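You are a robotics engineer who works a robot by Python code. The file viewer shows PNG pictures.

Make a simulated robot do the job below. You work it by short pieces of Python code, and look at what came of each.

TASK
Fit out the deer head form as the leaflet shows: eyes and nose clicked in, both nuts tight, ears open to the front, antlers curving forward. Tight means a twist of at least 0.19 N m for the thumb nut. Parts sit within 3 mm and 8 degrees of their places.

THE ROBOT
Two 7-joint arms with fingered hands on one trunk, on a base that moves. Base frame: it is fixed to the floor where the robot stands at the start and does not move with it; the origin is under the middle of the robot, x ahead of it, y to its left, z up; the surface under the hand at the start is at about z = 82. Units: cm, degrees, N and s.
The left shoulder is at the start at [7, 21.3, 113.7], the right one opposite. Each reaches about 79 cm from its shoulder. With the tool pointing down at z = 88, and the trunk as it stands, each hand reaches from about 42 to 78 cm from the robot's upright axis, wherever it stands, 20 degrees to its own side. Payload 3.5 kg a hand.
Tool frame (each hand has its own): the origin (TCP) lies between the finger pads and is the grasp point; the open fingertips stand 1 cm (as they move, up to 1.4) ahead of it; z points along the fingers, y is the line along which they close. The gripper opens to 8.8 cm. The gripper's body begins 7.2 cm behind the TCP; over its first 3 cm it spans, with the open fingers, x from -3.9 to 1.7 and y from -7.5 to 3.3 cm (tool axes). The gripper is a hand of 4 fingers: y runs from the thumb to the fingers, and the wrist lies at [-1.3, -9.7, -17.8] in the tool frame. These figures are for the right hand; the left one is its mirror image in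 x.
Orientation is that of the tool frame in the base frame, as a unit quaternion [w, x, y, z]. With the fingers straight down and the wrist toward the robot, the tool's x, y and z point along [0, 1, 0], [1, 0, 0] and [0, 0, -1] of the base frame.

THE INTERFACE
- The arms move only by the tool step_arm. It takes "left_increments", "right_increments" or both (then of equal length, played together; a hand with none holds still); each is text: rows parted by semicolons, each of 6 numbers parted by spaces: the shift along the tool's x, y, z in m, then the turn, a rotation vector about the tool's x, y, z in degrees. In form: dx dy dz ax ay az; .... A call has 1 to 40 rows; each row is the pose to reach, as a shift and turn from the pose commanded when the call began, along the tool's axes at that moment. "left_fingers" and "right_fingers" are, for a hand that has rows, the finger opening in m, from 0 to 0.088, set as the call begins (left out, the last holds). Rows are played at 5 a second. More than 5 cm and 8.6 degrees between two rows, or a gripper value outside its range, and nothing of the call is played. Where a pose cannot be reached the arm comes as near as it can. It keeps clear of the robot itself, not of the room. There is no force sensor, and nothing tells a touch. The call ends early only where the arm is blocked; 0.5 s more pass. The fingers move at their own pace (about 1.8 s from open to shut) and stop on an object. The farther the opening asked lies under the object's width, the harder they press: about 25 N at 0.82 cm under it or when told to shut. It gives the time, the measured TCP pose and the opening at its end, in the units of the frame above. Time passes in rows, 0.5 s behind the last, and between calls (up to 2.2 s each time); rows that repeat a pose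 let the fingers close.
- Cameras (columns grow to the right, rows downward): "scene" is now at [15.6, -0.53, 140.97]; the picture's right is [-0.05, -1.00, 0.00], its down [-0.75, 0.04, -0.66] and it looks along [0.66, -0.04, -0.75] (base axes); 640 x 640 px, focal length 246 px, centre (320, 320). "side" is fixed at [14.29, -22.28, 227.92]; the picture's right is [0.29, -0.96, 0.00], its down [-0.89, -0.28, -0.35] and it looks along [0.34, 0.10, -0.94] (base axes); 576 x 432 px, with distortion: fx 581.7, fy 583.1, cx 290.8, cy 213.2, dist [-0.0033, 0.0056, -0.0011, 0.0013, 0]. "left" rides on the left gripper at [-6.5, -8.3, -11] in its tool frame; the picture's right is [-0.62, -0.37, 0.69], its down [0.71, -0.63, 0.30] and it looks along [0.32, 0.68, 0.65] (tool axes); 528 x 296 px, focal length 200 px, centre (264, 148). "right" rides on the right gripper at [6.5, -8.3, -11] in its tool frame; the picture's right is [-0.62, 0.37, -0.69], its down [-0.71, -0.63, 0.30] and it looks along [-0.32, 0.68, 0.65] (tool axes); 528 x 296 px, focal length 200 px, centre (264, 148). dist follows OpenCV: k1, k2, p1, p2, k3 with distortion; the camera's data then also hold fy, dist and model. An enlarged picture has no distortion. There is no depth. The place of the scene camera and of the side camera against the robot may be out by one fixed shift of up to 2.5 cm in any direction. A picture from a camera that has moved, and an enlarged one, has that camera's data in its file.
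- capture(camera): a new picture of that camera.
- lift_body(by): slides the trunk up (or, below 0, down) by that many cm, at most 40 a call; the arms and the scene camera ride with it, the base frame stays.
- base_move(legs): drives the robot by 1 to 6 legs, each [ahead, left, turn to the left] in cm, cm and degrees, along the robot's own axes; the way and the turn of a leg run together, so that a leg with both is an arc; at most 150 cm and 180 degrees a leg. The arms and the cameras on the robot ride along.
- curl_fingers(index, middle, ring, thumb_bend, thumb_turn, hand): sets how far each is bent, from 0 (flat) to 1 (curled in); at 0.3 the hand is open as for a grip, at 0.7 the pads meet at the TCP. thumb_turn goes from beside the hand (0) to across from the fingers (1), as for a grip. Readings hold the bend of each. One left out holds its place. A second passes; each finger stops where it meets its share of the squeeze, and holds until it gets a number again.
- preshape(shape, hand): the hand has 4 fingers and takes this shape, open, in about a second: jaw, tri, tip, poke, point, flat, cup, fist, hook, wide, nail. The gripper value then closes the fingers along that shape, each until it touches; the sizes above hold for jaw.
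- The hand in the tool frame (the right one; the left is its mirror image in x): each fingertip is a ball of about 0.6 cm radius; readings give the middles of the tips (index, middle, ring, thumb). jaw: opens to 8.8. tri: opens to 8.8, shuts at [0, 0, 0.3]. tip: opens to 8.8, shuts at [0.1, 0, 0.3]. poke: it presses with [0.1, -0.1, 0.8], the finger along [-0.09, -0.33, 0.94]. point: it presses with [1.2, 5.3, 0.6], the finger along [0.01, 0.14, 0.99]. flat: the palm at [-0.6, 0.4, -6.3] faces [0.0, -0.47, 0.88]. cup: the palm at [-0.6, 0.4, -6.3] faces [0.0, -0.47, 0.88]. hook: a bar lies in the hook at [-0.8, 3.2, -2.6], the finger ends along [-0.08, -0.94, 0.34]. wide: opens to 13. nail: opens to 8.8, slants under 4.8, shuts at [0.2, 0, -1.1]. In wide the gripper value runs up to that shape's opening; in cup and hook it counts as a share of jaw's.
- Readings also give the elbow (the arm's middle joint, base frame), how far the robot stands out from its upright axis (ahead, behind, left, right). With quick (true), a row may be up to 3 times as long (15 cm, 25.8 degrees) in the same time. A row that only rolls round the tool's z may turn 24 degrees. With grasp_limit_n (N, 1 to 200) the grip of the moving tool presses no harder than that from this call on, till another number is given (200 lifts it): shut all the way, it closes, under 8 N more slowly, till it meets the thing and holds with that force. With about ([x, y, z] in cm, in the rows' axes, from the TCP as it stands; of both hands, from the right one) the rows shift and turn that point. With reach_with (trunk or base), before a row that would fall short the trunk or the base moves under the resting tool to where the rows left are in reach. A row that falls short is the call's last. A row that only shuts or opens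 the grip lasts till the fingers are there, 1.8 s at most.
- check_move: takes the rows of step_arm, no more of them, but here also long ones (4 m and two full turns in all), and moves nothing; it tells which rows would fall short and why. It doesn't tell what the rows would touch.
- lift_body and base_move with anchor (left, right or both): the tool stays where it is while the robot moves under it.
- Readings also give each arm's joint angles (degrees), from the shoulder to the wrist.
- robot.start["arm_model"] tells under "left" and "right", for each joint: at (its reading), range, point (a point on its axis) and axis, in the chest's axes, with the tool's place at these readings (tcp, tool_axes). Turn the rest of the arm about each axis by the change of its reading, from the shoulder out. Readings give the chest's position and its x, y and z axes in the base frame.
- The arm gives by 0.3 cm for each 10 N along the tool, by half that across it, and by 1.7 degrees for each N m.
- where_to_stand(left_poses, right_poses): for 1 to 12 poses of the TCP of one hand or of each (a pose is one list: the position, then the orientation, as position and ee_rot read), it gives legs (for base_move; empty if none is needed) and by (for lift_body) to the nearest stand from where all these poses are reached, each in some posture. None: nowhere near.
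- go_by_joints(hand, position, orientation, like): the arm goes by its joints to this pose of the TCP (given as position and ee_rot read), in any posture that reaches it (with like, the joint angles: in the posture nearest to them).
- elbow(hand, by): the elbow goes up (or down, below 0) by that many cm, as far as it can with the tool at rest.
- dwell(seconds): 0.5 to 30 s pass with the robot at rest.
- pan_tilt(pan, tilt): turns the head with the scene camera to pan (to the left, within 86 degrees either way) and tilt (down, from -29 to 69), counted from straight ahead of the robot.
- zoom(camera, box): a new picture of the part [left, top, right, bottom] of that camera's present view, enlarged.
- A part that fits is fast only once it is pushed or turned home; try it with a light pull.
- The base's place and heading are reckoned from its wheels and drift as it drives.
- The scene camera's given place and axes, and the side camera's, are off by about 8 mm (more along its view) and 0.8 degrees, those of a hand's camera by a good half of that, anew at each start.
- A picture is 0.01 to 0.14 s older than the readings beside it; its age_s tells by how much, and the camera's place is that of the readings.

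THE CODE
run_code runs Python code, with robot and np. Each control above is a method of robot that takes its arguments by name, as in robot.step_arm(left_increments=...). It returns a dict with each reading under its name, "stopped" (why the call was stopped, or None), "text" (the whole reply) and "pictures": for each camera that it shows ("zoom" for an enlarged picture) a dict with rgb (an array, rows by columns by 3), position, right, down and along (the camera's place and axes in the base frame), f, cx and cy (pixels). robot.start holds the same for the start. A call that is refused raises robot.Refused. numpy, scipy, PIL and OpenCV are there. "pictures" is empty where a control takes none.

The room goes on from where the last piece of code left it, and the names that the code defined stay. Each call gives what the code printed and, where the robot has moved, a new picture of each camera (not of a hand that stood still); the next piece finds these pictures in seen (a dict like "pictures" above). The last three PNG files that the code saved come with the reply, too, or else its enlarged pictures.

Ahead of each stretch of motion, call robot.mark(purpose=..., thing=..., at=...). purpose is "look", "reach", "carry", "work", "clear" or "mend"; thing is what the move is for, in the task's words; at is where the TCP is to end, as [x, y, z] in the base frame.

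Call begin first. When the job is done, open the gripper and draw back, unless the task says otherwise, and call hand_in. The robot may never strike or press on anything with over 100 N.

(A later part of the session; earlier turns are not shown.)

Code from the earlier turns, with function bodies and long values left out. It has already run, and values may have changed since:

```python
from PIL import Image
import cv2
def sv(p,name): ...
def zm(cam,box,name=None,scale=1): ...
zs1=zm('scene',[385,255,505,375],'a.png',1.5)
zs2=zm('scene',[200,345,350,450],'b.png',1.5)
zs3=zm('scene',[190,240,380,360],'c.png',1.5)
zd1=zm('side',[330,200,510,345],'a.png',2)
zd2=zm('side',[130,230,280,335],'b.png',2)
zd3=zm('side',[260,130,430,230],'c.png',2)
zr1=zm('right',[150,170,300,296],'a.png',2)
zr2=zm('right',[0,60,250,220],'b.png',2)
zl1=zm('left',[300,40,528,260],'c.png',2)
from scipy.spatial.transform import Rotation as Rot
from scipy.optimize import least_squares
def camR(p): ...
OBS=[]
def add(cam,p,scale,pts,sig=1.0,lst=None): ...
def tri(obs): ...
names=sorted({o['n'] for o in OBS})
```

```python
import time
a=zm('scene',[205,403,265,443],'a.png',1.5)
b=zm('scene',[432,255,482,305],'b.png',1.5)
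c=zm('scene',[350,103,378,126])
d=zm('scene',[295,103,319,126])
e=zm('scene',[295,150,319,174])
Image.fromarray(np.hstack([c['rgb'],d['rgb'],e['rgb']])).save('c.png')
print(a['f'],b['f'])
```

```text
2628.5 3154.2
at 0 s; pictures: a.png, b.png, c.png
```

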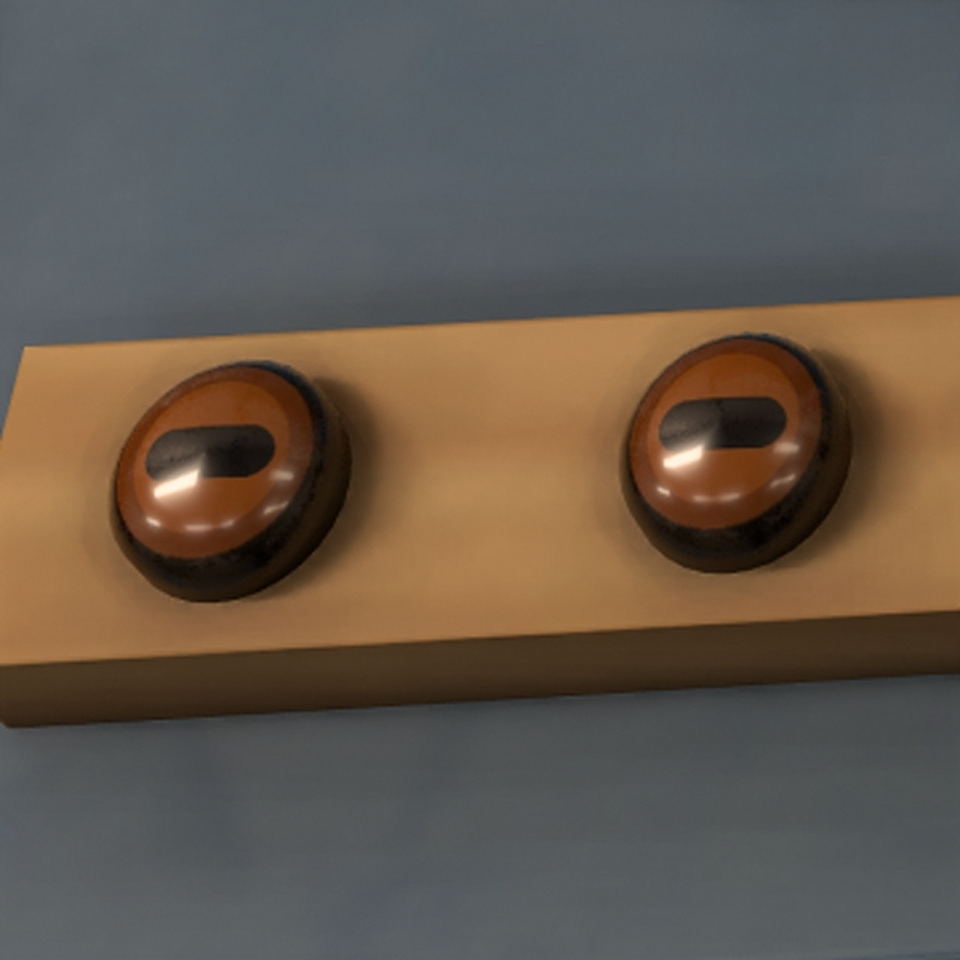

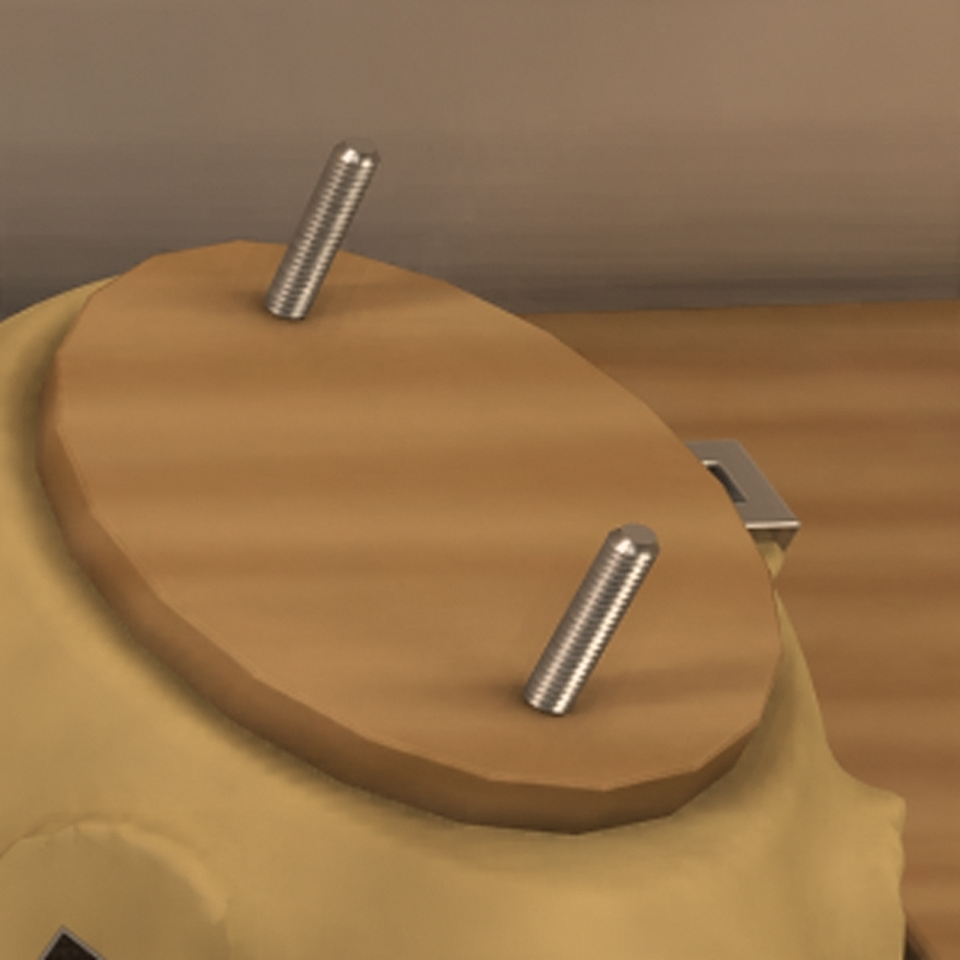

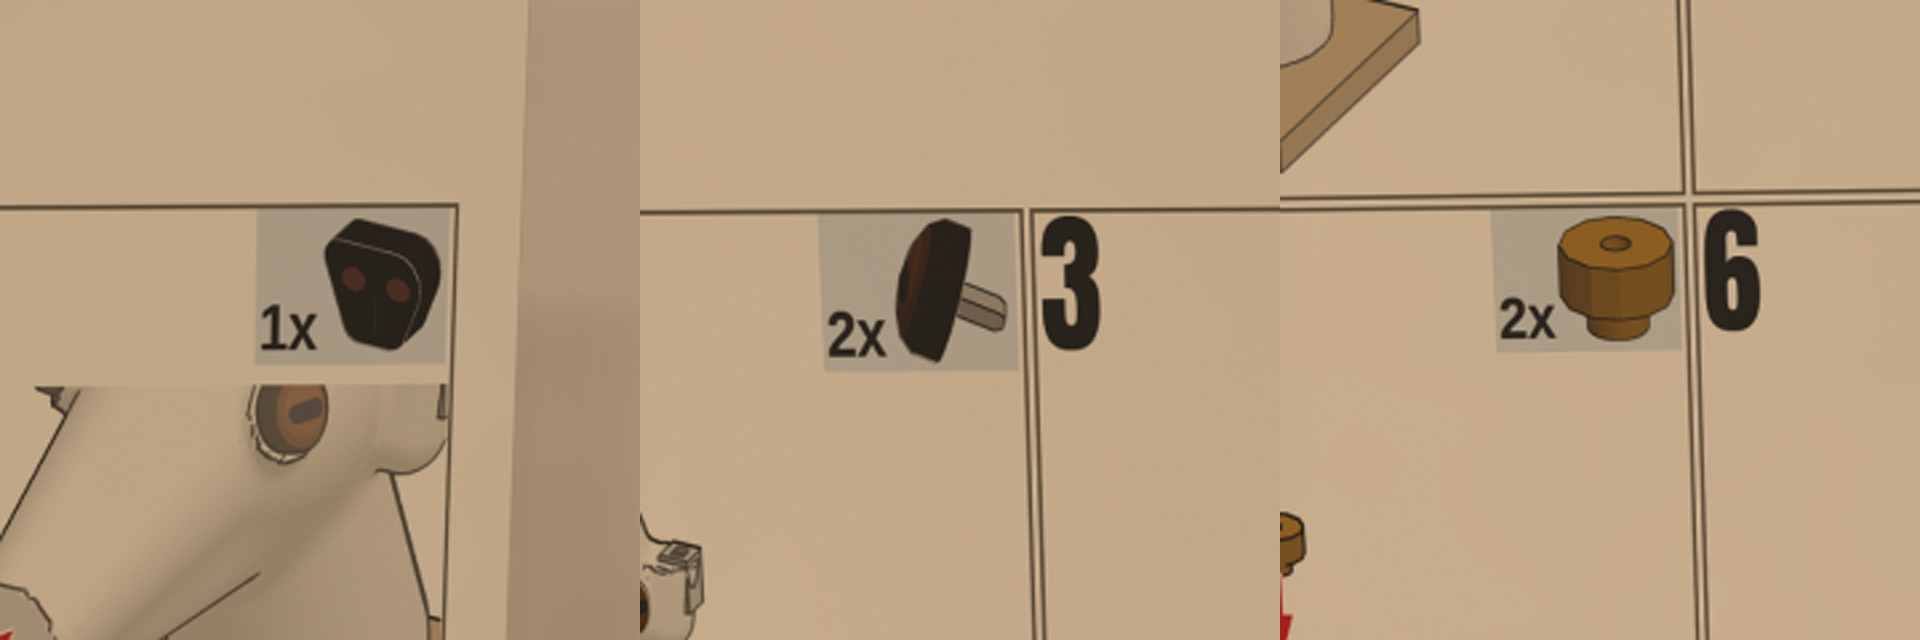

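```python
def q2R(q): return Rot.from_quat([q[1],q[2],q[3],q[0]]).as_matrix()
def R2q(R):
    q=Rot.from_matrix(R).as_quat(); return [float(q[3]),float(q[0]),float(q[1]),float(q[2])]
def projn(p,X):
    X=np.atleast_2d(X); v=(X-p['position'])@camR(p)
    return np.c_[p['cx']+p['f']*v[:,0]/v[:,2],p['cy']+p['f']*v[:,1]/v[:,2]],v[:,2]
S=robot.start
def tipsW(r,h): return np.array(r[h+'_position'])+np.array(r[h+'_fingertips'])@q2R(r[h+'_ee_rot']).T
def draw(p,X,scale,rad=None,col=(0,255,0),im=None):
    if im is None: im=cv2.resize(p['rgb'],None,fx=scale,fy=scale,interpolation=cv2.INTER_CUBIC)
    uv,zz=projn(p,X)
    for (u,v),d in zip(uv,zz):
        c=(int(round(u*scale*16)),int(round(v*scale*16)))
        cv2.circle(im,c,16,col,-1,cv2.LINE_AA,4)
        if rad: cv2.circle(im,c,int(rad*p['f']/d*scale*16),col,1,cv2.LINE_AA,4)
    return im
zfl=zm('scene',[145,180,220,255]); zfr=zm('scene',[375,140,450,215])
im=np.hstack([draw(zfl,tipsW(S,'left'),1.25,0.6),draw(zfr,tipsW(S,'right'),1.25,0.6)]); Image.fromarray(im).save('a.png')
zhr=zm('right',[180,110,380,280]); zhl=zm('left',[160,110,360,280])
im=np.hstack([draw(zhl,tipsW(S,'left'),2,0.6),draw(zhr,tipsW(S,'right'),2,0.6)]); Image.fromarray(im).save('b.png')
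zsl=zm('side',[110,130,200,200]); zsr=zm('side',[290,150,380,220])
im=np.hstack([draw(zsl,tipsW(S,'left'),1.5,0.6),draw(zsr,tipsW(S,'right'),1.5,0.6)]); Image.fromarray(im).save('c.png')
```

```text
at 0 s; pictures: a.png, c.png
```

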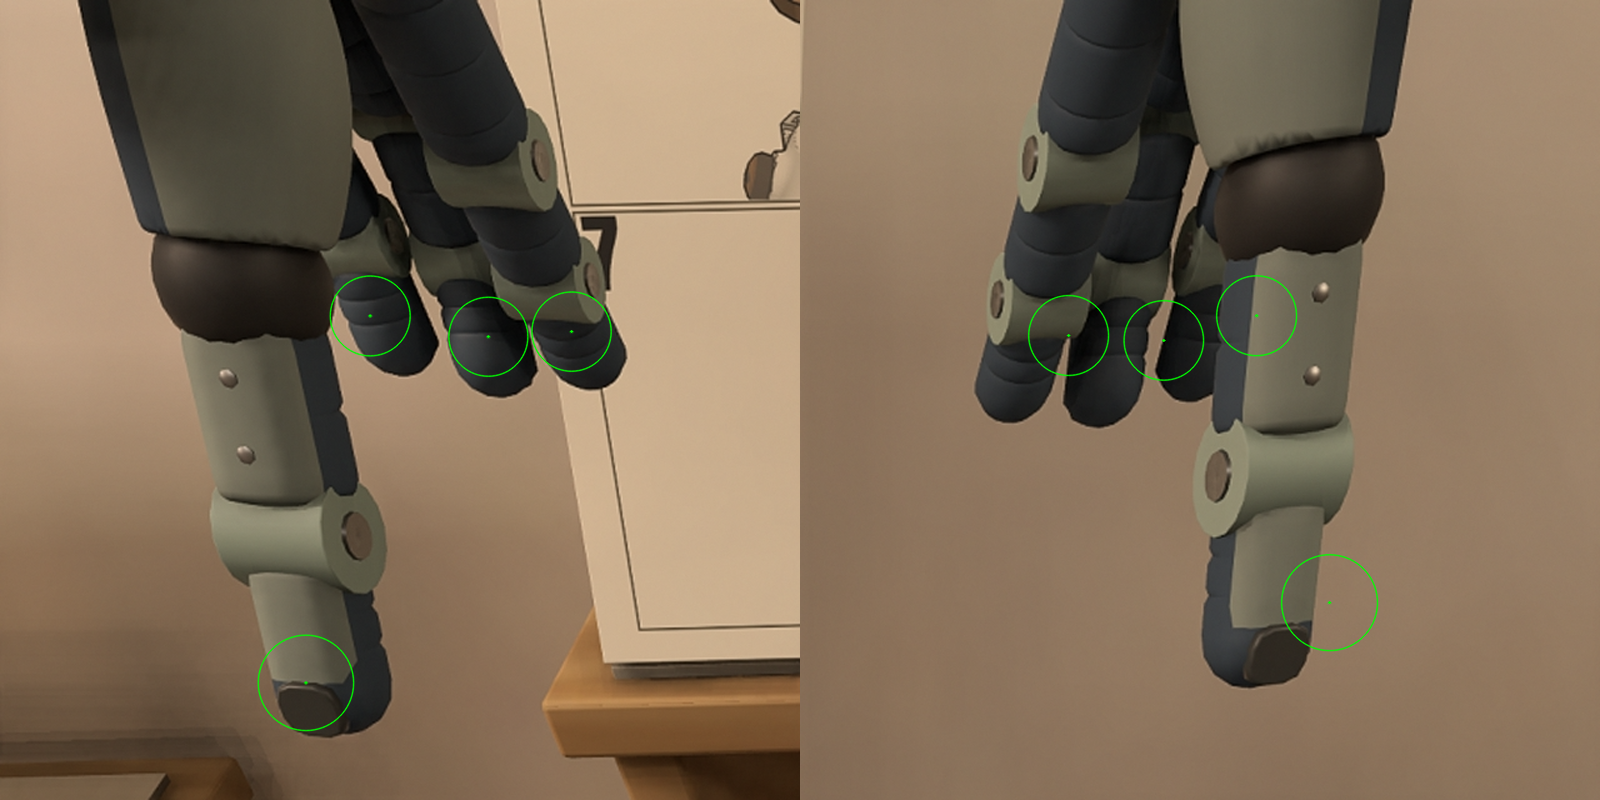

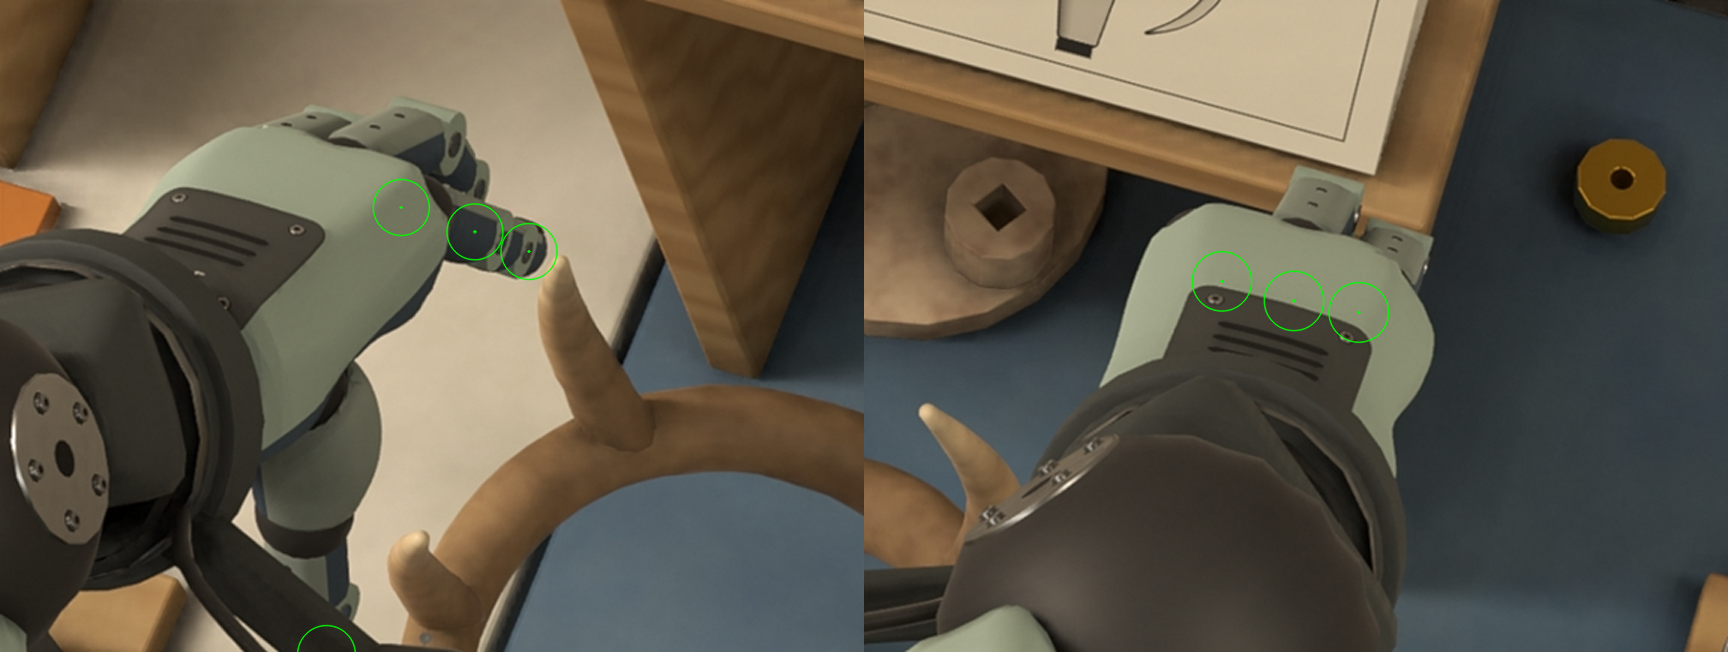

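View /workdir/runs/start0/b.png

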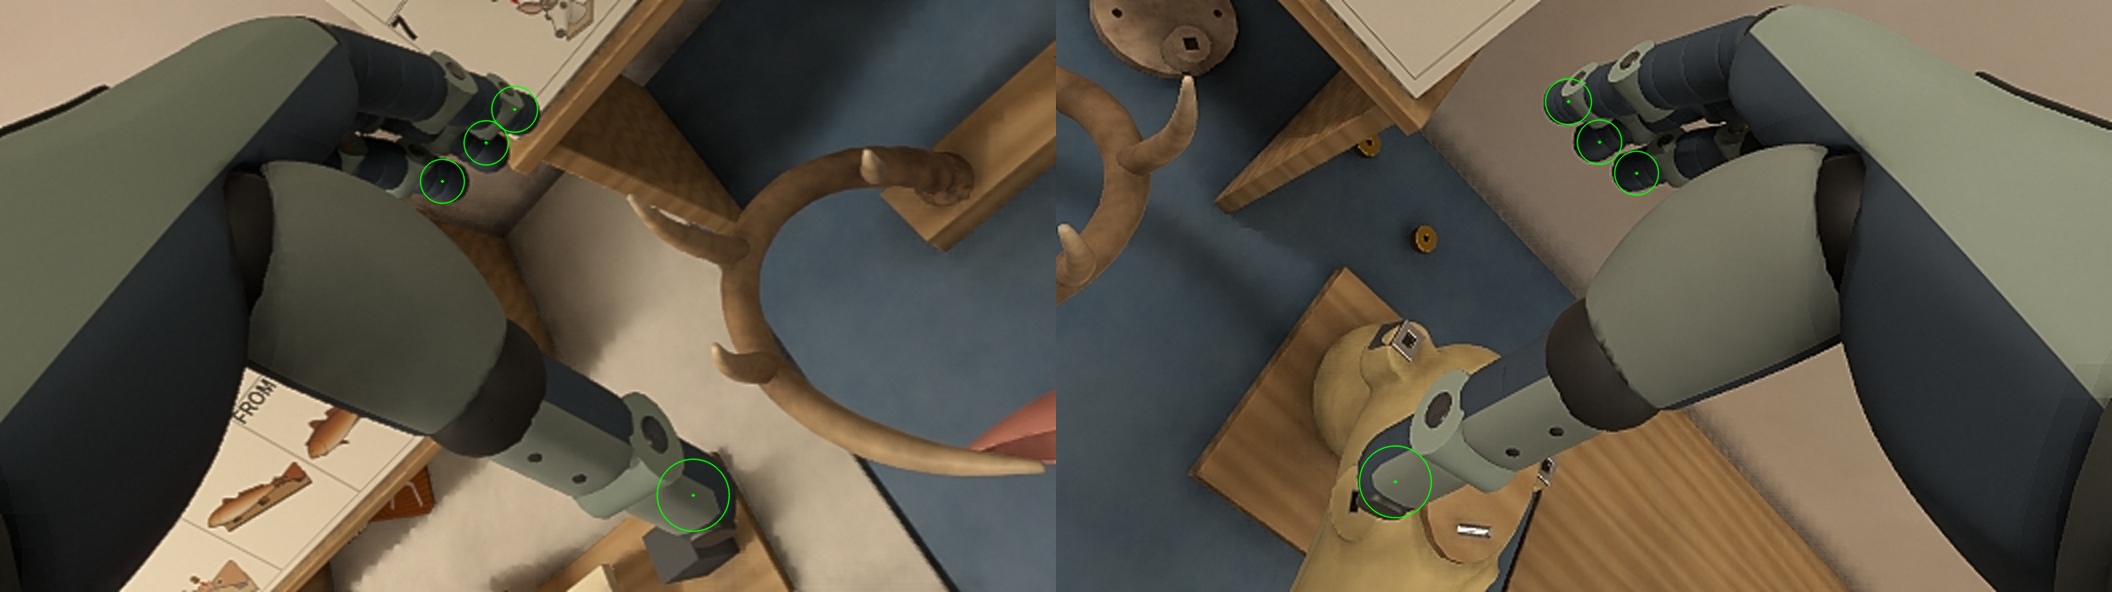

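```python
KNOWN={}
tl=tipsW(S,'left');tr=tipsW(S,'right')
for i,n in enumerate('imrt'):
    KNOWN['L0'+n]=(tl[i],0.07);KNOWN['R0'+n]=(tr[i],0.07)
add('scene',zfl,1.25,dict(L0r=(403,341),L0m=(495,360),L0i=(591,354),L0t=(342,690)),sig=3)
add('scene',zfr,1.25,dict(R0i=(210,387),R0m=(301,390),R0r=(390,367),R0t=(450,641)),sig=3)
add('left',zhl,2,dict(L0i=(517,109),L0m=(487,148),L0r=(445,184),L0t=(698,493)),sig=2)
add('right',zhr,2,dict(R0i=(511,103),R0m=(539,141),R0r=(580,172),R0t=(336,484)),sig=2)
CAMS=['scene','side','left','right']
LEVEL=[['rackFL','rackFR','rackBL','rackBR'],['baseBL','baseFL','baseFR','baseBR'],['arackFL','arackFR','arackBR'],['erackFL','erackFR'],['earL','earR'],['eyeL','eyeR'],['studB_top','studF_top'],['studB_bot','studF_bot'],['nut1','nut2'],['plH1','plH2'],['plS1','plS2'],['antLtip','antRtip'],['antLt2','antRt2'],['antLt3','antRt3'],['antLt1','antRt1'],['pupil1','pupil2'],['nosL','nosR'],['earLtip','earRtip']]
VERT=[('studB_top','studB_bot'),('studF_top','studF_bot')]
def ba(OBS,verbose=True):
    from collections import Counter
    cnt=Counter(o['n'] for o in OBS)
    lv={n for g in LEVEL for n in g}
    names=[n for n in sorted(cnt) if cnt[n]>1 or n in KNOWN or n in lv]
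    idx={n:i for i,n in enumerate(names)}
    ob=[o for o in OBS if o['n'] in idx]
    X0=[]
    for n in names:
        oo=[o for o in ob if o['n']==n]
        if n in KNOWN: X0.append(KNOWN[n][0])
        elif len({tuple(np.round(o['pos'])) for o in oo})>1: X0.append(tri(oo))
        else:
            o=oo[0];d=o['R']@np.r_[o['xy'],1];X0.append(o['pos']+d*(92-o['pos'][2])/d[2])
    X0=np.array(X0)
    ci=np.array([CAMS.index(o['cam']) for o in ob]);pi=np.array([idx[o['n']] for o in ob])
    P=np.array([o['pos'] for o in ob]);R=np.array([o['R'] for o in ob]);xy=np.array([o['xy'] for o in ob]);s=np.array([o['s'] for o in ob])
    def f(x,split=False):
        c=x[:24].reshape(4,6);sh=x[24:27];X=x[27:].reshape(-1,3)
        dR=Rot.from_rotvec(np.radians(c[:,3:])).as_matrix()
        pos=P+np.einsum('nij,nj->ni',R,c[ci,:3])+(ci<2)[:,None]*sh
        v=np.einsum('nji,nj->ni',R@dR[ci],X[pi]-pos)
        r=((v[:,:2]/v[:,2:]-xy)/s[:,None])
        if split: return r
        out=[r.ravel(),(c[:2]/[.6,.6,1.,.6,.6,.6]).ravel(),(c[2:]/[.3,.3,.4,.35,.35,.35]).ravel(),sh/1.3]
        for n,(k,sg) in KNOWN.items():
            if n in idx: out.append((X[idx[n]]-k)/sg)
        for g in LEVEL:
            g=[idx[n] for n in g if n in idx]
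            if len(g)>1: out.append((X[g[1:],2]-X[g[0],2])/0.03)
        for a,b in VERT: out.append((X[idx[a],:2]-X[idx[b],:2])/0.02)
        return np.concatenate(out)
    r=least_squares(f,np.r_[np.zeros(27),X0.ravel()],loss='soft_l1',f_scale=2)
    cov=np.linalg.inv(r.jac.T@r.jac);sd=np.sqrt(np.diag(cov))
    c=r.x[:24].reshape(4,6);X=r.x[27:].reshape(-1,3)
    if verbose:
        print(c,r.x[24:27]);print(sd[:24].reshape(4,6))
        rr=f(r.x,True);print('rms',np.sqrt((rr**2).mean()))
        for o,e in zip(ob,rr):
            if np.abs(e).max()>2.2: print('  out',o['n'],o['cam'],e)
    return {k:c[i] for i,k in enumerate(CAMS)},r.x[24:27],{n:X[i] for n,i in idx.items()},{n:sd[27+3*i:30+3*i] for n,i in idx.items()}
CC,SH,PT,PSD=ba(OBS)
for n in PT: print(n,PT[n],PSD[n])
```

```text
[[ 0.11  0.47 -1.35  0.45  0.14 -0.11]
 [ 0.14 -0.59  0.64 -0.07 -0.17  0.03]
 [ 0.    0.04 -0.07  0.38 -0.38 -0.3 ]
 [ 0.06 -0.06 -0.25 -0.08  0.09 -0.16]] [-0.05 -0.22 -0.05]
[[0.44 0.49 0.71 0.19 0.18 0.11]
 [0.46 0.51 0.73 0.2  0.19 0.15]
 [0.09 0.11 0.15 0.25 0.22 0.21]
 [0.08 0.09 0.11 0.21 0.18 0.14]]
rms 0.43362423572394104
L0i [ 56.16  16.89 122.95] [0.06 0.05 0.05]
L0m [ 56.25  18.34 122.85] [0.07 0.07 0.05]
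L0r [ 56.21  19.75 123.19] [0.06 0.06 0.05]
L0t [ 46.22  17.43 123.03] [0.06 0.06 0.05]
R0i [ 58.87 -15.73 127.26] [0.06 0.05 0.05]
R0m [ 58.94 -17.21 127.16] [0.06 0.05 0.05]
R0r [ 58.95 -18.55 127.47] [0.07 0.05 0.05]
R0t [ 48.89 -16.3  127.38] [0.06 0.05 0.05]
antLt1 [61.68 12.97 97.63] [0.24 0.11 0.25]
antLt2 [ 61.31  20.79 110.2 ] [0.23 0.14 0.17]
antLt3 [ 54.36  22.03 108.43] [0.17 0.13 0.15]
antLtip [ 46.06  16.35 102.34] [0.13 0.1  0.17]
antRt1 [61.72 -0.95 97.63] [0.22 0.09 0.25]
antRt2 [ 61.39  -8.76 110.2 ] [0.19 0.08 0.17]
antRt3 [ 54.44  -9.98 108.43] [0.14 0.07 0.15]
antRtip [ 46.08  -4.36 102.34] [0.12 0.07 0.17]
arackBR [65.08 -3.07 85.28] [0.27 0.11 0.33]
arackFL [60.55 14.98 85.28] [0.24 0.15 0.33]
arackFR [60.64 -3.05 85.28] [0.23 0.1  0.33]
baseBL [ 73.92 -28.31  83.19] [0.32 0.2  0.35]
baseBR [ 74.   -45.38  83.19] [0.33 0.29 0.35]
baseFL [ 54.94 -28.35  83.19] [0.22 0.18 0.35]
baseFR [ 54.89 -45.25  83.19] [0.25 0.27 0.35]
earL [ 64.95 -29.42  99.25] [0.24 0.17 0.24]
earLtip [48.91 21.   93.67] [0.22 0.16 0.27]
earR [ 64.98 -44.21  99.25] [0.25 0.25 0.24]
earRtip [49.03 -9.09 93.67] [0.16 0.09 0.26]
erackFL [44.96 11.59 84.53] [0.19 0.12 0.36]
erackFR [44.94  0.39 84.53] [0.19 0.09 0.36]
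eyeL [ 55.47 -31.49  99.57] [0.21 0.17 0.23]
eyeR [ 55.5  -42.17  99.57] [0.22 0.23 0.23]
nosL [36.14  6.53 86.13] [0.17 0.1  0.37]
nosR [36.12  4.41 86.13] [0.17 0.1  0.37]
nose [ 40.2  -36.9   95.66] [0.17 0.2  0.24]
nut1 [ 85.11 -22.88  83.31] [0.38 0.2  0.4 ]
nut2 [ 81.97 -33.4   83.31] [0.37 0.24 0.4 ]
plH1 [76.92 -0.73 82.59] [0.34 0.13 0.42]
plH2 [83.66 -5.28 82.59] [0.42 0.16 0.42]
plS1 [82.26 -0.05 84.85] [0.39 0.15 0.39]
plS2 [78.15 -6.   84.85] [0.34 0.13 0.39]
pupil1 [35.54 20.61 85.56] [0.18 0.18 0.41]
pupil2 [35.57 13.51 85.56] [0.18 0.14 0.41]
rackBL [37.75 24.14 84.15] [0.19 0.18 0.36]
rackBR [37.82  1.93 84.15] [0.17 0.09 0.36]
rackFL [33.35 24.16 84.15] [0.17 0.18 0.36]
rackFR [33.39  1.79 84.15] [0.16 0.1  0.36]
shelfR [ 70.48 -18.55 108.48] [0.39 0.16 0.29]
studB_bot [ 64.95 -36.79 102.54] [0.23 0.19 0.2 ]
studB_top [ 64.96 -36.79 105.15] [0.23 0.19 0.19]
studF_bot [ 56.95 -36.84 102.54] [0.19 0.19 0.2 ]
studF_top [ 56.95 -36.84 105.15] [0.19 0.19 0.19]
at 0 s; pictures: none, as the robot has not moved
```

```python
def corr(cam,p):
    q=dict(p);R=camR(p);c=CC[cam]
    q['position']=np.array(p['position'])+R@c[:3]+(SH if cam in('scene','side') else 0)
    R2=R@Rot.from_rotvec(np.radians(c[3:])).as_matrix()
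    q['right'],q['down'],q['along']=R2.T
    return q
def zat(cam,X,half,base=None):
    # zoom centred on the world point X; half = half width in cm
    p=corr(cam,base if base is not None else robot.capture(camera=cam)['pictures'][cam])
    uv,d=projn(p,X);u,v=uv[0];h=half*p['f']/d[0]
    H,W=p['rgb'].shape[:2];hw=h*W/H
    box=[max(0,u-hw),max(0,v-h),min(W,u+hw),min(H,v+h)]
    return robot.zoom(camera=cam,box=[float(x) for x in box])['pictures']['zoom']
def crop(p,X,cam,half_px,scale):
    # crop around X, enlarged; returns a picture dict of its own
    uv,d=projn(corr(cam,p),X);u,v=uv[0]
    M=np.array([[scale,0,-(u-half_px)*scale+ (scale-1)/2],[0,scale,-(v-half_px)*scale+(scale-1)/2]])
    n=int(2*half_px*scale)
    q=dict(p);q['rgb']=cv2.warpAffine(p['rgb'],M,(n,n),flags=cv2.INTER_CUBIC)
    q['f']=p['f']*scale;q['cx']=(p['cx']-(u-half_px))*scale;q['cy']=(p['cy']-(v-half_px))*scale
    return q
def look(cam,X,half,n=600,base=None):
    z=zat(cam,X,half*1.05,base)
    uv,d=projn(corr(cam,z),X);hp=half*z['f']/d[0]
    return crop(z,X,cam,hp,n/2/hp)
def grid(im,step=100):
    im=im.copy()
    for x in range(0,im.shape[1],step):
        for y in range(0,im.shape[0],step):
            cv2.line(im,(x-3,y),(x+3,y),(0,255,255),1);cv2.line(im,(x,y-3),(x,y+3),(0,255,255),1)
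    return im
def show(ps,name='a.png',g=False):
    ims=[p['rgb'] if isinstance(p,dict) else p for p in ps]
    if g: ims=[grid(i) for i in ims]
    Image.fromarray(np.hstack(ims)).save(name)
P0=S['pictures']
e1=look('scene',PT['eyeL'],2.6,600,P0['scene']);e2=look('side',PT['eyeL'],2.6,600,P0['side']);e3=look('side',PT['eyeR'],2.6,600,P0['side'])
show([e1,e2,e3],'a.png')
n1=look('scene',PT['nose'],3,600,P0['scene']);n2=look('side',PT['nose'],3,600,P0['side']);e4=look('right',PT['eyeL'],2.6,600,P0['right'])
show([n1,n2,e4],'b.png')
print(e1['f'],e2['f'])
```

```text
6916.833972775516 15269.84609927456
at 0 s; pictures: a.png, b.png
```

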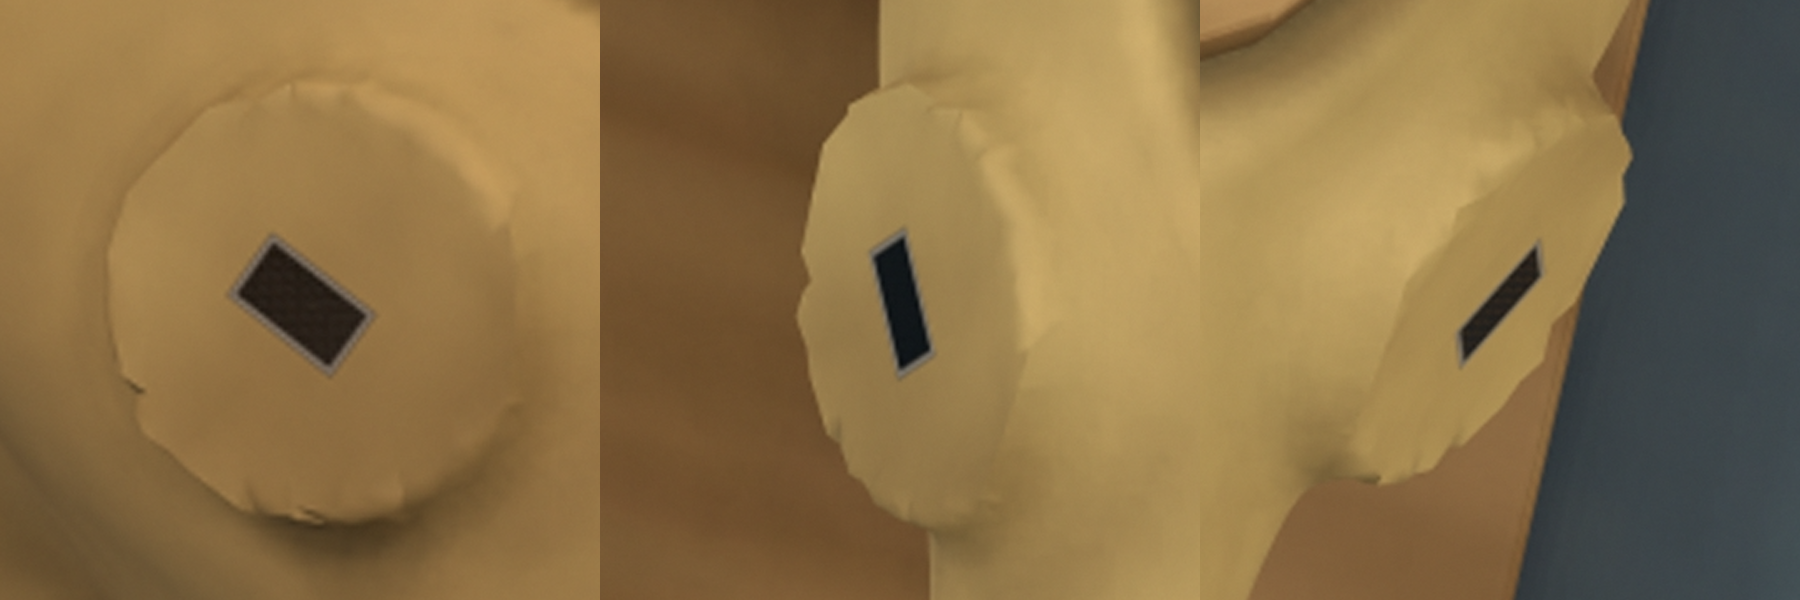

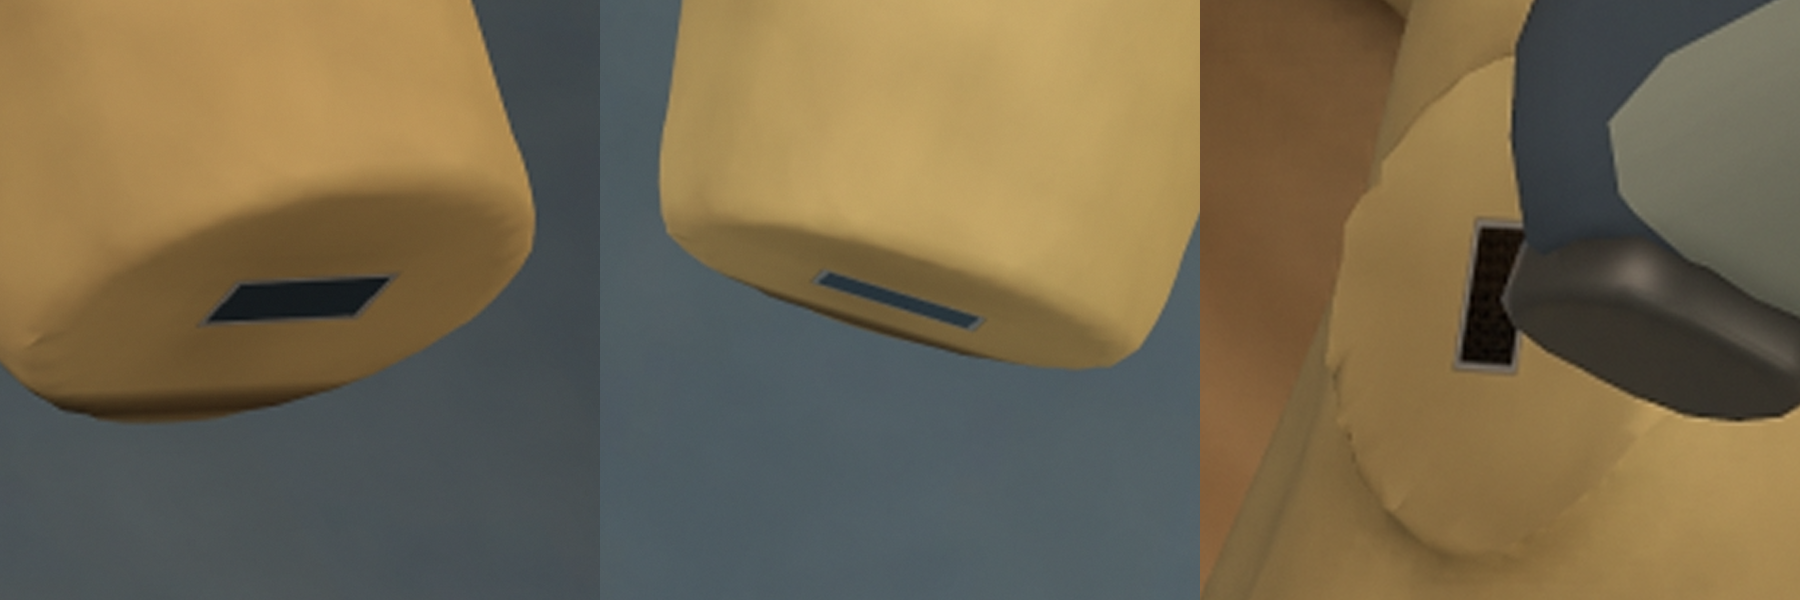

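```python
def pj(cam,p,X): return projn(corr(cam,p),X)[0]
def eyeframe(az,el,side):
    az,el=np.radians([az,el])
    n=np.array([-np.cos(el)*np.cos(az),side*np.cos(el)*np.sin(az),np.sin(el)])
    h=np.array([-np.sin(az),-side*np.cos(az),0])  # toward front
    u=np.array([np.sin(el)*np.cos(az),-side*np.sin(el)*np.sin(az),np.cos(el)])
    return n,h,u
def f(x):
    out=[]
    for side,c,lst in [(1,x[:3],[('scene',e1,[(273,233),(228,294),(377,315),(331,378)]),('side',e2,[(306,228),(270,252),(335,353),(299,380)]),('right',e4,[None,(274,218),(318,375),(253,371)])]),(-1,np.r_[x[3:5],x[2]],[('side',e3,[(340,238),(345,274),(256,332),(262,370)])])]:
        n,h,u=eyeframe(x[5],x[6],side)
        C=np.array([c-h*x[7]/2+u*x[8]/2,c-h*x[7]/2-u*x[8]/2,c+h*x[7]/2+u*x[8]/2,c+h*x[7]/2-u*x[8]/2])
        for cam,p,uv in lst:
            ok=[i for i,a in enumerate(uv) if a]
            d=pj(cam,p,C)[ok]-np.array([uv[i] for i in ok]);m=d.mean(0)
            out+=[(d-m).ravel(),m*0.2]
    return np.concatenate(out)
r=least_squares(f,np.r_[PT['eyeL'],PT['eyeR'][:2],60,15,1.1,.6]);print(r.x,np.abs(r.fun).max(),np.sqrt(np.diag(np.linalg.inv(r.jac.T@r.jac))))
def f(x):
    out=[]
    n,h,u=eyeframe(0,x[3],1);c=x[:3]
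    C=np.array([c-h*x[4]/2+u*x[5]/2,c+h*x[4]/2+u*x[5]/2,c-h*x[4]/2-u*x[5]/2,c+h*x[4]/2-u*x[5]/2])
    for cam,p,uv in [('scene',n1,[(239,281),(399,273),(200,327),(358,318)]),('side',n2,[(223,268),(388,319),(211,282),(376,333)])]:
        d=pj(cam,p,C)-np.array(uv);m=d.mean(0);out+=[(d-m).ravel(),m*.2]
    return np.concatenate(out)
r=least_squares(f,np.r_[PT['nose'],0,1.6,.8]);print(r.x,np.abs(r.fun).max(),np.sqrt(np.diag(np.linalg.inv(r.jac.T@r.jac))))
# floor-level features
def onz(cam,p,uv,z):
    q=corr(cam,p);d=camR(q)@np.array([(uv[0]-q['cx'])/q['f'],(uv[1]-q['cy'])/q['f'],1]);return q['position']+d*(z-q['position'][2])/d[2]
ps=P0['scene']
for uv in [(181,459),(570,433),(466,270),(200,279),(640,268)]: print('table',onz('scene',ps,uv,81.7))
for uv in [(200,568),(220,568),(858,543),(265,371),(812,352)]: print('leg',onz('scene',zs3,np.array(uv)/1.5,81.7))
for uv in [(31,207),(947,183)]: print('shelf',onz('scene',zs3,np.array(uv)/1.5,108.48))
for uv in [(305,505),(345,505),(252,560),(385,555)]: print('base',onz('scene',ps,uv,20),onz('scene',ps,uv,30))
for uv in [(200,376),(240,380),(170,395),(280,412)]: print('base',onz('side',P0['side'],uv,20),onz('side',P0['side'],uv,30))
```

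```text
[ 55.48 -31.52  99.5   55.5  -42.19  63.36  20.02   1.16   0.69] 1.8849206230581217 [0.04 0.04 0.07 0.05 0.04 0.24 0.66 0.   0.01]
[ 40.22 -36.92  95.6    0.97   1.67   0.84] 2.145463768075956 [0.05 0.05 0.11 0.53 0.01 0.01]
table [29.32 28.34 81.7 ]
table [ 30.01 -60.06  81.7 ]
table [ 92.39 -64.08  81.7 ]
table [91.86 41.01 81.7 ]
table [  90.2 -135.8   81.7]
leg [70.97 25.82 81.7 ]
leg [70.91 24.52 81.7 ]
leg [ 71.04 -17.52  81.7 ]
leg [91.41 24.78 81.7 ]
leg [ 91.67 -17.28  81.7 ]
shelf [ 70.41  26.79 108.48]
shelf [ 70.46 -18.62 108.48]
base [25.6   4.12 20.  ] [24.67  3.71 30.  ]
base [ 24.75 -11.72  20.  ] [ 23.89 -10.82  30.  ]
base [10.98 23.03 20.  ] [11.25 21.07 30.  ]
base [  9.7  -24.25  20.  ] [ 10.08 -22.32  30.  ]
base [22.69 13.39 20.  ] [22.32 11.66 30.  ]
base [25.49 -0.23 20.  ] [24.99 -1.3  30.  ]
base [13.79 21.   20.  ] [13.85 18.91 30.  ]
base [ 19.6  -16.52  20.  ] [ 19.38 -16.8   30.  ]
at 0 s; pictures: none, as the robot has not moved
```

```python
AM=S['arm_model']
def rod(a,t):
    K=np.array([[0,-a[2],a[1]],[a[2],0,-a[0]],[-a[1],a[0],0]]);return np.eye(3)+np.sin(t)*K+(1-np.cos(t))*K@K
MOD={}
for h in('left','right'):
    m=AM[h];ax=np.array(m['axis']);ax/=np.linalg.norm(ax,axis=1)[:,None]
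    U,_,Vt=np.linalg.svd(np.array(m['tool_axes']).T)
    MOD[h]=dict(q0=np.array(m['at']),rng=np.array(m['range']),pt=np.array(m['point']),ax=ax,tcp=np.array(m['tcp']),R=U@Vt)
def fk(h,q):
    m=MOD[h];R=np.eye(3);t=np.zeros(3);pts=[];axs=[]
    d=np.radians(np.asarray(q)-m['q0'])
    for i in range(7):
        pts.append(R@m['pt'][i]+t);axs.append(R@m['ax'][i])
        Ri=rod(m['ax'][i],d[i]);t=R@(m['pt'][i]-Ri@m['pt'][i])+t;R=R@Ri
    return R@m['tcp']+t,R@m['R'],np.array(pts),np.array(axs)
def ik(h,p,R,q,it=60,pull=0.3,qref=None):
    m=MOD[h];q=np.array(q,float);lo,hi=m['rng'].T;mid=(lo+hi)/2;hw=(hi-lo)/2
    for k in range(it):
        t,Rt,pts,axs=fk(h,q)
        e=np.r_[(p-t)/20,Rot.from_matrix(R@Rt.T).as_rotvec()]
        J=np.vstack([np.cross(axs,t-pts).T/20,axs.T])
        n=np.linalg.norm(e)
        if n>0.5:e*=0.5/n
        Jp=J.T@np.linalg.inv(J@J.T+1e-3*np.eye(6))
        dq=Jp@e
        if k<it-8:
            g=-((q-mid)/hw)**5*pull if qref is None else np.radians(qref-q)*0.3
            dq+=(np.eye(7)-Jp@J)@g
        q=np.clip(q+np.degrees(dq),lo,hi)
    t,Rt,pts,axs=fk(h,q)
    err=np.linalg.norm(p-t)+20*np.linalg.norm(Rot.from_matrix(R@Rt.T).as_rotvec())
    return q,err,np.min(np.minimum(q-lo,hi-q)),pts
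def Rzy(z,y):
    z=np.array(z,float);z/=np.linalg.norm(z);y=np.array(y,float);y=y-z*(y@z);y/=np.linalg.norm(y);return np.c_[np.cross(y,z),y,z]
def down(yaw,pitch=0):
    R=Rzy([0,0,-1],[1,0,0]);return Rot.from_euler('z',yaw,degrees=True).as_matrix()@Rot.from_euler('y',-pitch,degrees=True).as_matrix()@R
SEEDS={'left':[MOD['left']['q0'],[60,40,0,90,0,0,0],[100,60,40,90,40,-40,-20],[20,30,0,90,0,40,0],[30,60,-40,100,0,-40,60]],'right':[MOD['right']['q0'],[60,40,0,90,0,0,0],[100,60,40,90,40,-40,-20],[20,30,0,90,0,40,0],[30,60,-40,100,0,-40,60]]}
def best(h,p,R,chest,allsol=False):
    sols=[]
    for s in SEEDS[h]:
        q,e,mg,pts=ik(h,np.array(p)-chest,R,s,40)
        if e<0.3: sols.append((round(mg),np.round(q),np.round(pts[3]+chest)))
    sols.sort(key=lambda a:-a[0])
    return sols if allsol else (sols[0] if sols else None)
for h in MOD:
    print(h,fk(h,[0,0,0,0,0,0,0])[2],fk(h,[0,0,0,0,0,0,0])[3],fk(h,[0]*7)[0],fk(h,[0]*7)[1],sep='\n')
t=time.time()
for ch in ([0,0,113.7],[0,-15,113.7],[0,-15,125]):
    print(ch)
    for h in('left','right'):
        for yaw in(-60,-30,0,30,60,90): print(h,yaw,best(h,[35.5,13.5,85],down(yaw),np.array(ch)))
print(time.time()-t)
```

```text
left
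[[  6.69  14.52   0.04]
 [  6.69  21.27   0.04]
 [  6.72  21.28  -8.81]
 [  3.87  21.28 -29.48]
 [  6.82  21.28 -51.62]
 [  6.84  21.28 -58.86]
 [  6.86  21.28 -64.36]]
[[ 0. -1. -0.]
 [ 1.  0.  0.]
 [-0. -0.  1.]
 [-0.  1.  0.]
 [ 1.  0.  0.]
 [ 0. -1. -0.]
 [-0. -0.  1.]]
[  3.93  20.02 -78.89]
[[-0.   0.8 -0.6]
 [ 1.   0.   0. ]
 [ 0.  -0.6 -0.8]]
right
[[  6.69 -14.56   0.03]
 [  6.69 -21.3    0.03]
 [  6.72 -21.3   -8.83]
 [  3.89 -21.3  -29.49]
 [  6.84 -21.3  -51.64]
 [  6.87 -21.29 -58.87]
 [  6.88 -21.29 -64.37]]
[[ 0. -1. -0.]
 [-1.  0. -0.]
 [ 0.  0. -1.]
 [ 0.  1.  0.]
 [-1.  0. -0.]
 [-0. -1. -0.]
 [ 0. -0. -1.]]
[  3.95 -20.04 -78.91]
[[ 0.   0.8 -0.6]
 [ 1.  -0.   0. ]
 [-0.  -0.6 -0.8]]
[0, 0, 113.7]
left -60 (8, array([112.,  59.,  46., 136.,  27.,  14., -87.]), array([ 23.,  45., 118.]))
left -30 (0, array([113.,  49.,  45., 144.,  35.,  41., -46.]), array([ 27.,  42., 120.]))
left 0 None
left 30 (4, array([123., -10.,  43., 140.,  67.,  20.,  79.]), array([ 32.,  14., 128.]))
left 60 (11, array([123., -12.,  45., 129.,  68.,  -4.,  96.]), array([ 32.,  13., 128.]))
left 90 (11, array([122., -12.,  44., 117.,  66., -24., 109.]), array([ 32.,  13., 127.]))
right -60 None
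right -30 None
right 0 (2, array([  43.,   -6.,   99.,  106.,  -13.,  113., -111.]), array([ 27., -15.,  93.]))
right 30 (18, array([  25.,   -4.,  118.,  113.,    3.,   97., -142.]), array([ 20., -17.,  88.]))
right 60 (24, array([ 99.,   1.,  70., 111.,  42.,  25., -48.]), array([ 36., -19., 117.]))
right 90 (28, array([ 99.,   5.,  66., 103.,  29.,   1., -81.]), array([ 36., -21., 117.]))
[0, -15, 113.7]
left -60 (19, array([ 117.,   90.,   50.,  125.,   46.,   -9., -115.]), array([ 10.,  36., 113.]))
left -30 (8, array([115.,  95.,  51., 136.,  44.,  16., -88.]), array([  7.,  36., 112.]))
left 0 (0, array([120.,  84.,  43., 144.,  52.,  41., -44.]), array([ 12.,  35., 114.]))
left 30 None
left 60 (4, array([127.,   6.,  20., 140.,  57.,  19.,  81.]), array([ 32.,   8., 130.]))
left 90 (15, array([127.,   5.,  23., 129.,  58.,  -6.,  98.]), array([ 32.,   8., 129.]))
right -60 None
right -30 None
right 0 None
right 30 None
right 60 None
right 90 (0, array([ 90., -23.,  76.,  66.,  40.,  -5., -86.]), array([ 33., -22., 113.]))
[0, -15, 125]
left -60 (33, array([110.,  34., -18., 111., -43.,  -1., -99.]), array([ 30.,  24., 131.]))
left -30 (22, array([110.,  39., -15., 122., -40.,  23., -85.]), array([ 29.,  25., 130.]))
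left 0 (16, array([104.,  18., -20., 128., -45.,  53., -47.]), array([ 34.,  16., 129.]))
left 30 (15, array([102.,  23.,  17., 129.,  49.,  57.,  39.]), array([ 34.,  17., 128.]))
left 60 (20, array([102.,   4.,  17., 124.,  58.,  30.,  84.]), array([ 36.,   7., 129.]))
left 90 (27, array([104.,   4.,  20., 115.,  57.,   4., 100.]), array([ 36.,   7., 129.]))
right -60 None
right -30 None
right 0 None
right 30 None
right 60 (2, array([  53.,  -21.,   94.,   60.,   38.,   41., -103.]), array([ 28., -23., 109.]))
right 90 None
3.9187088012695312
at 0 s; pictures: none, as the robot has not moved
```

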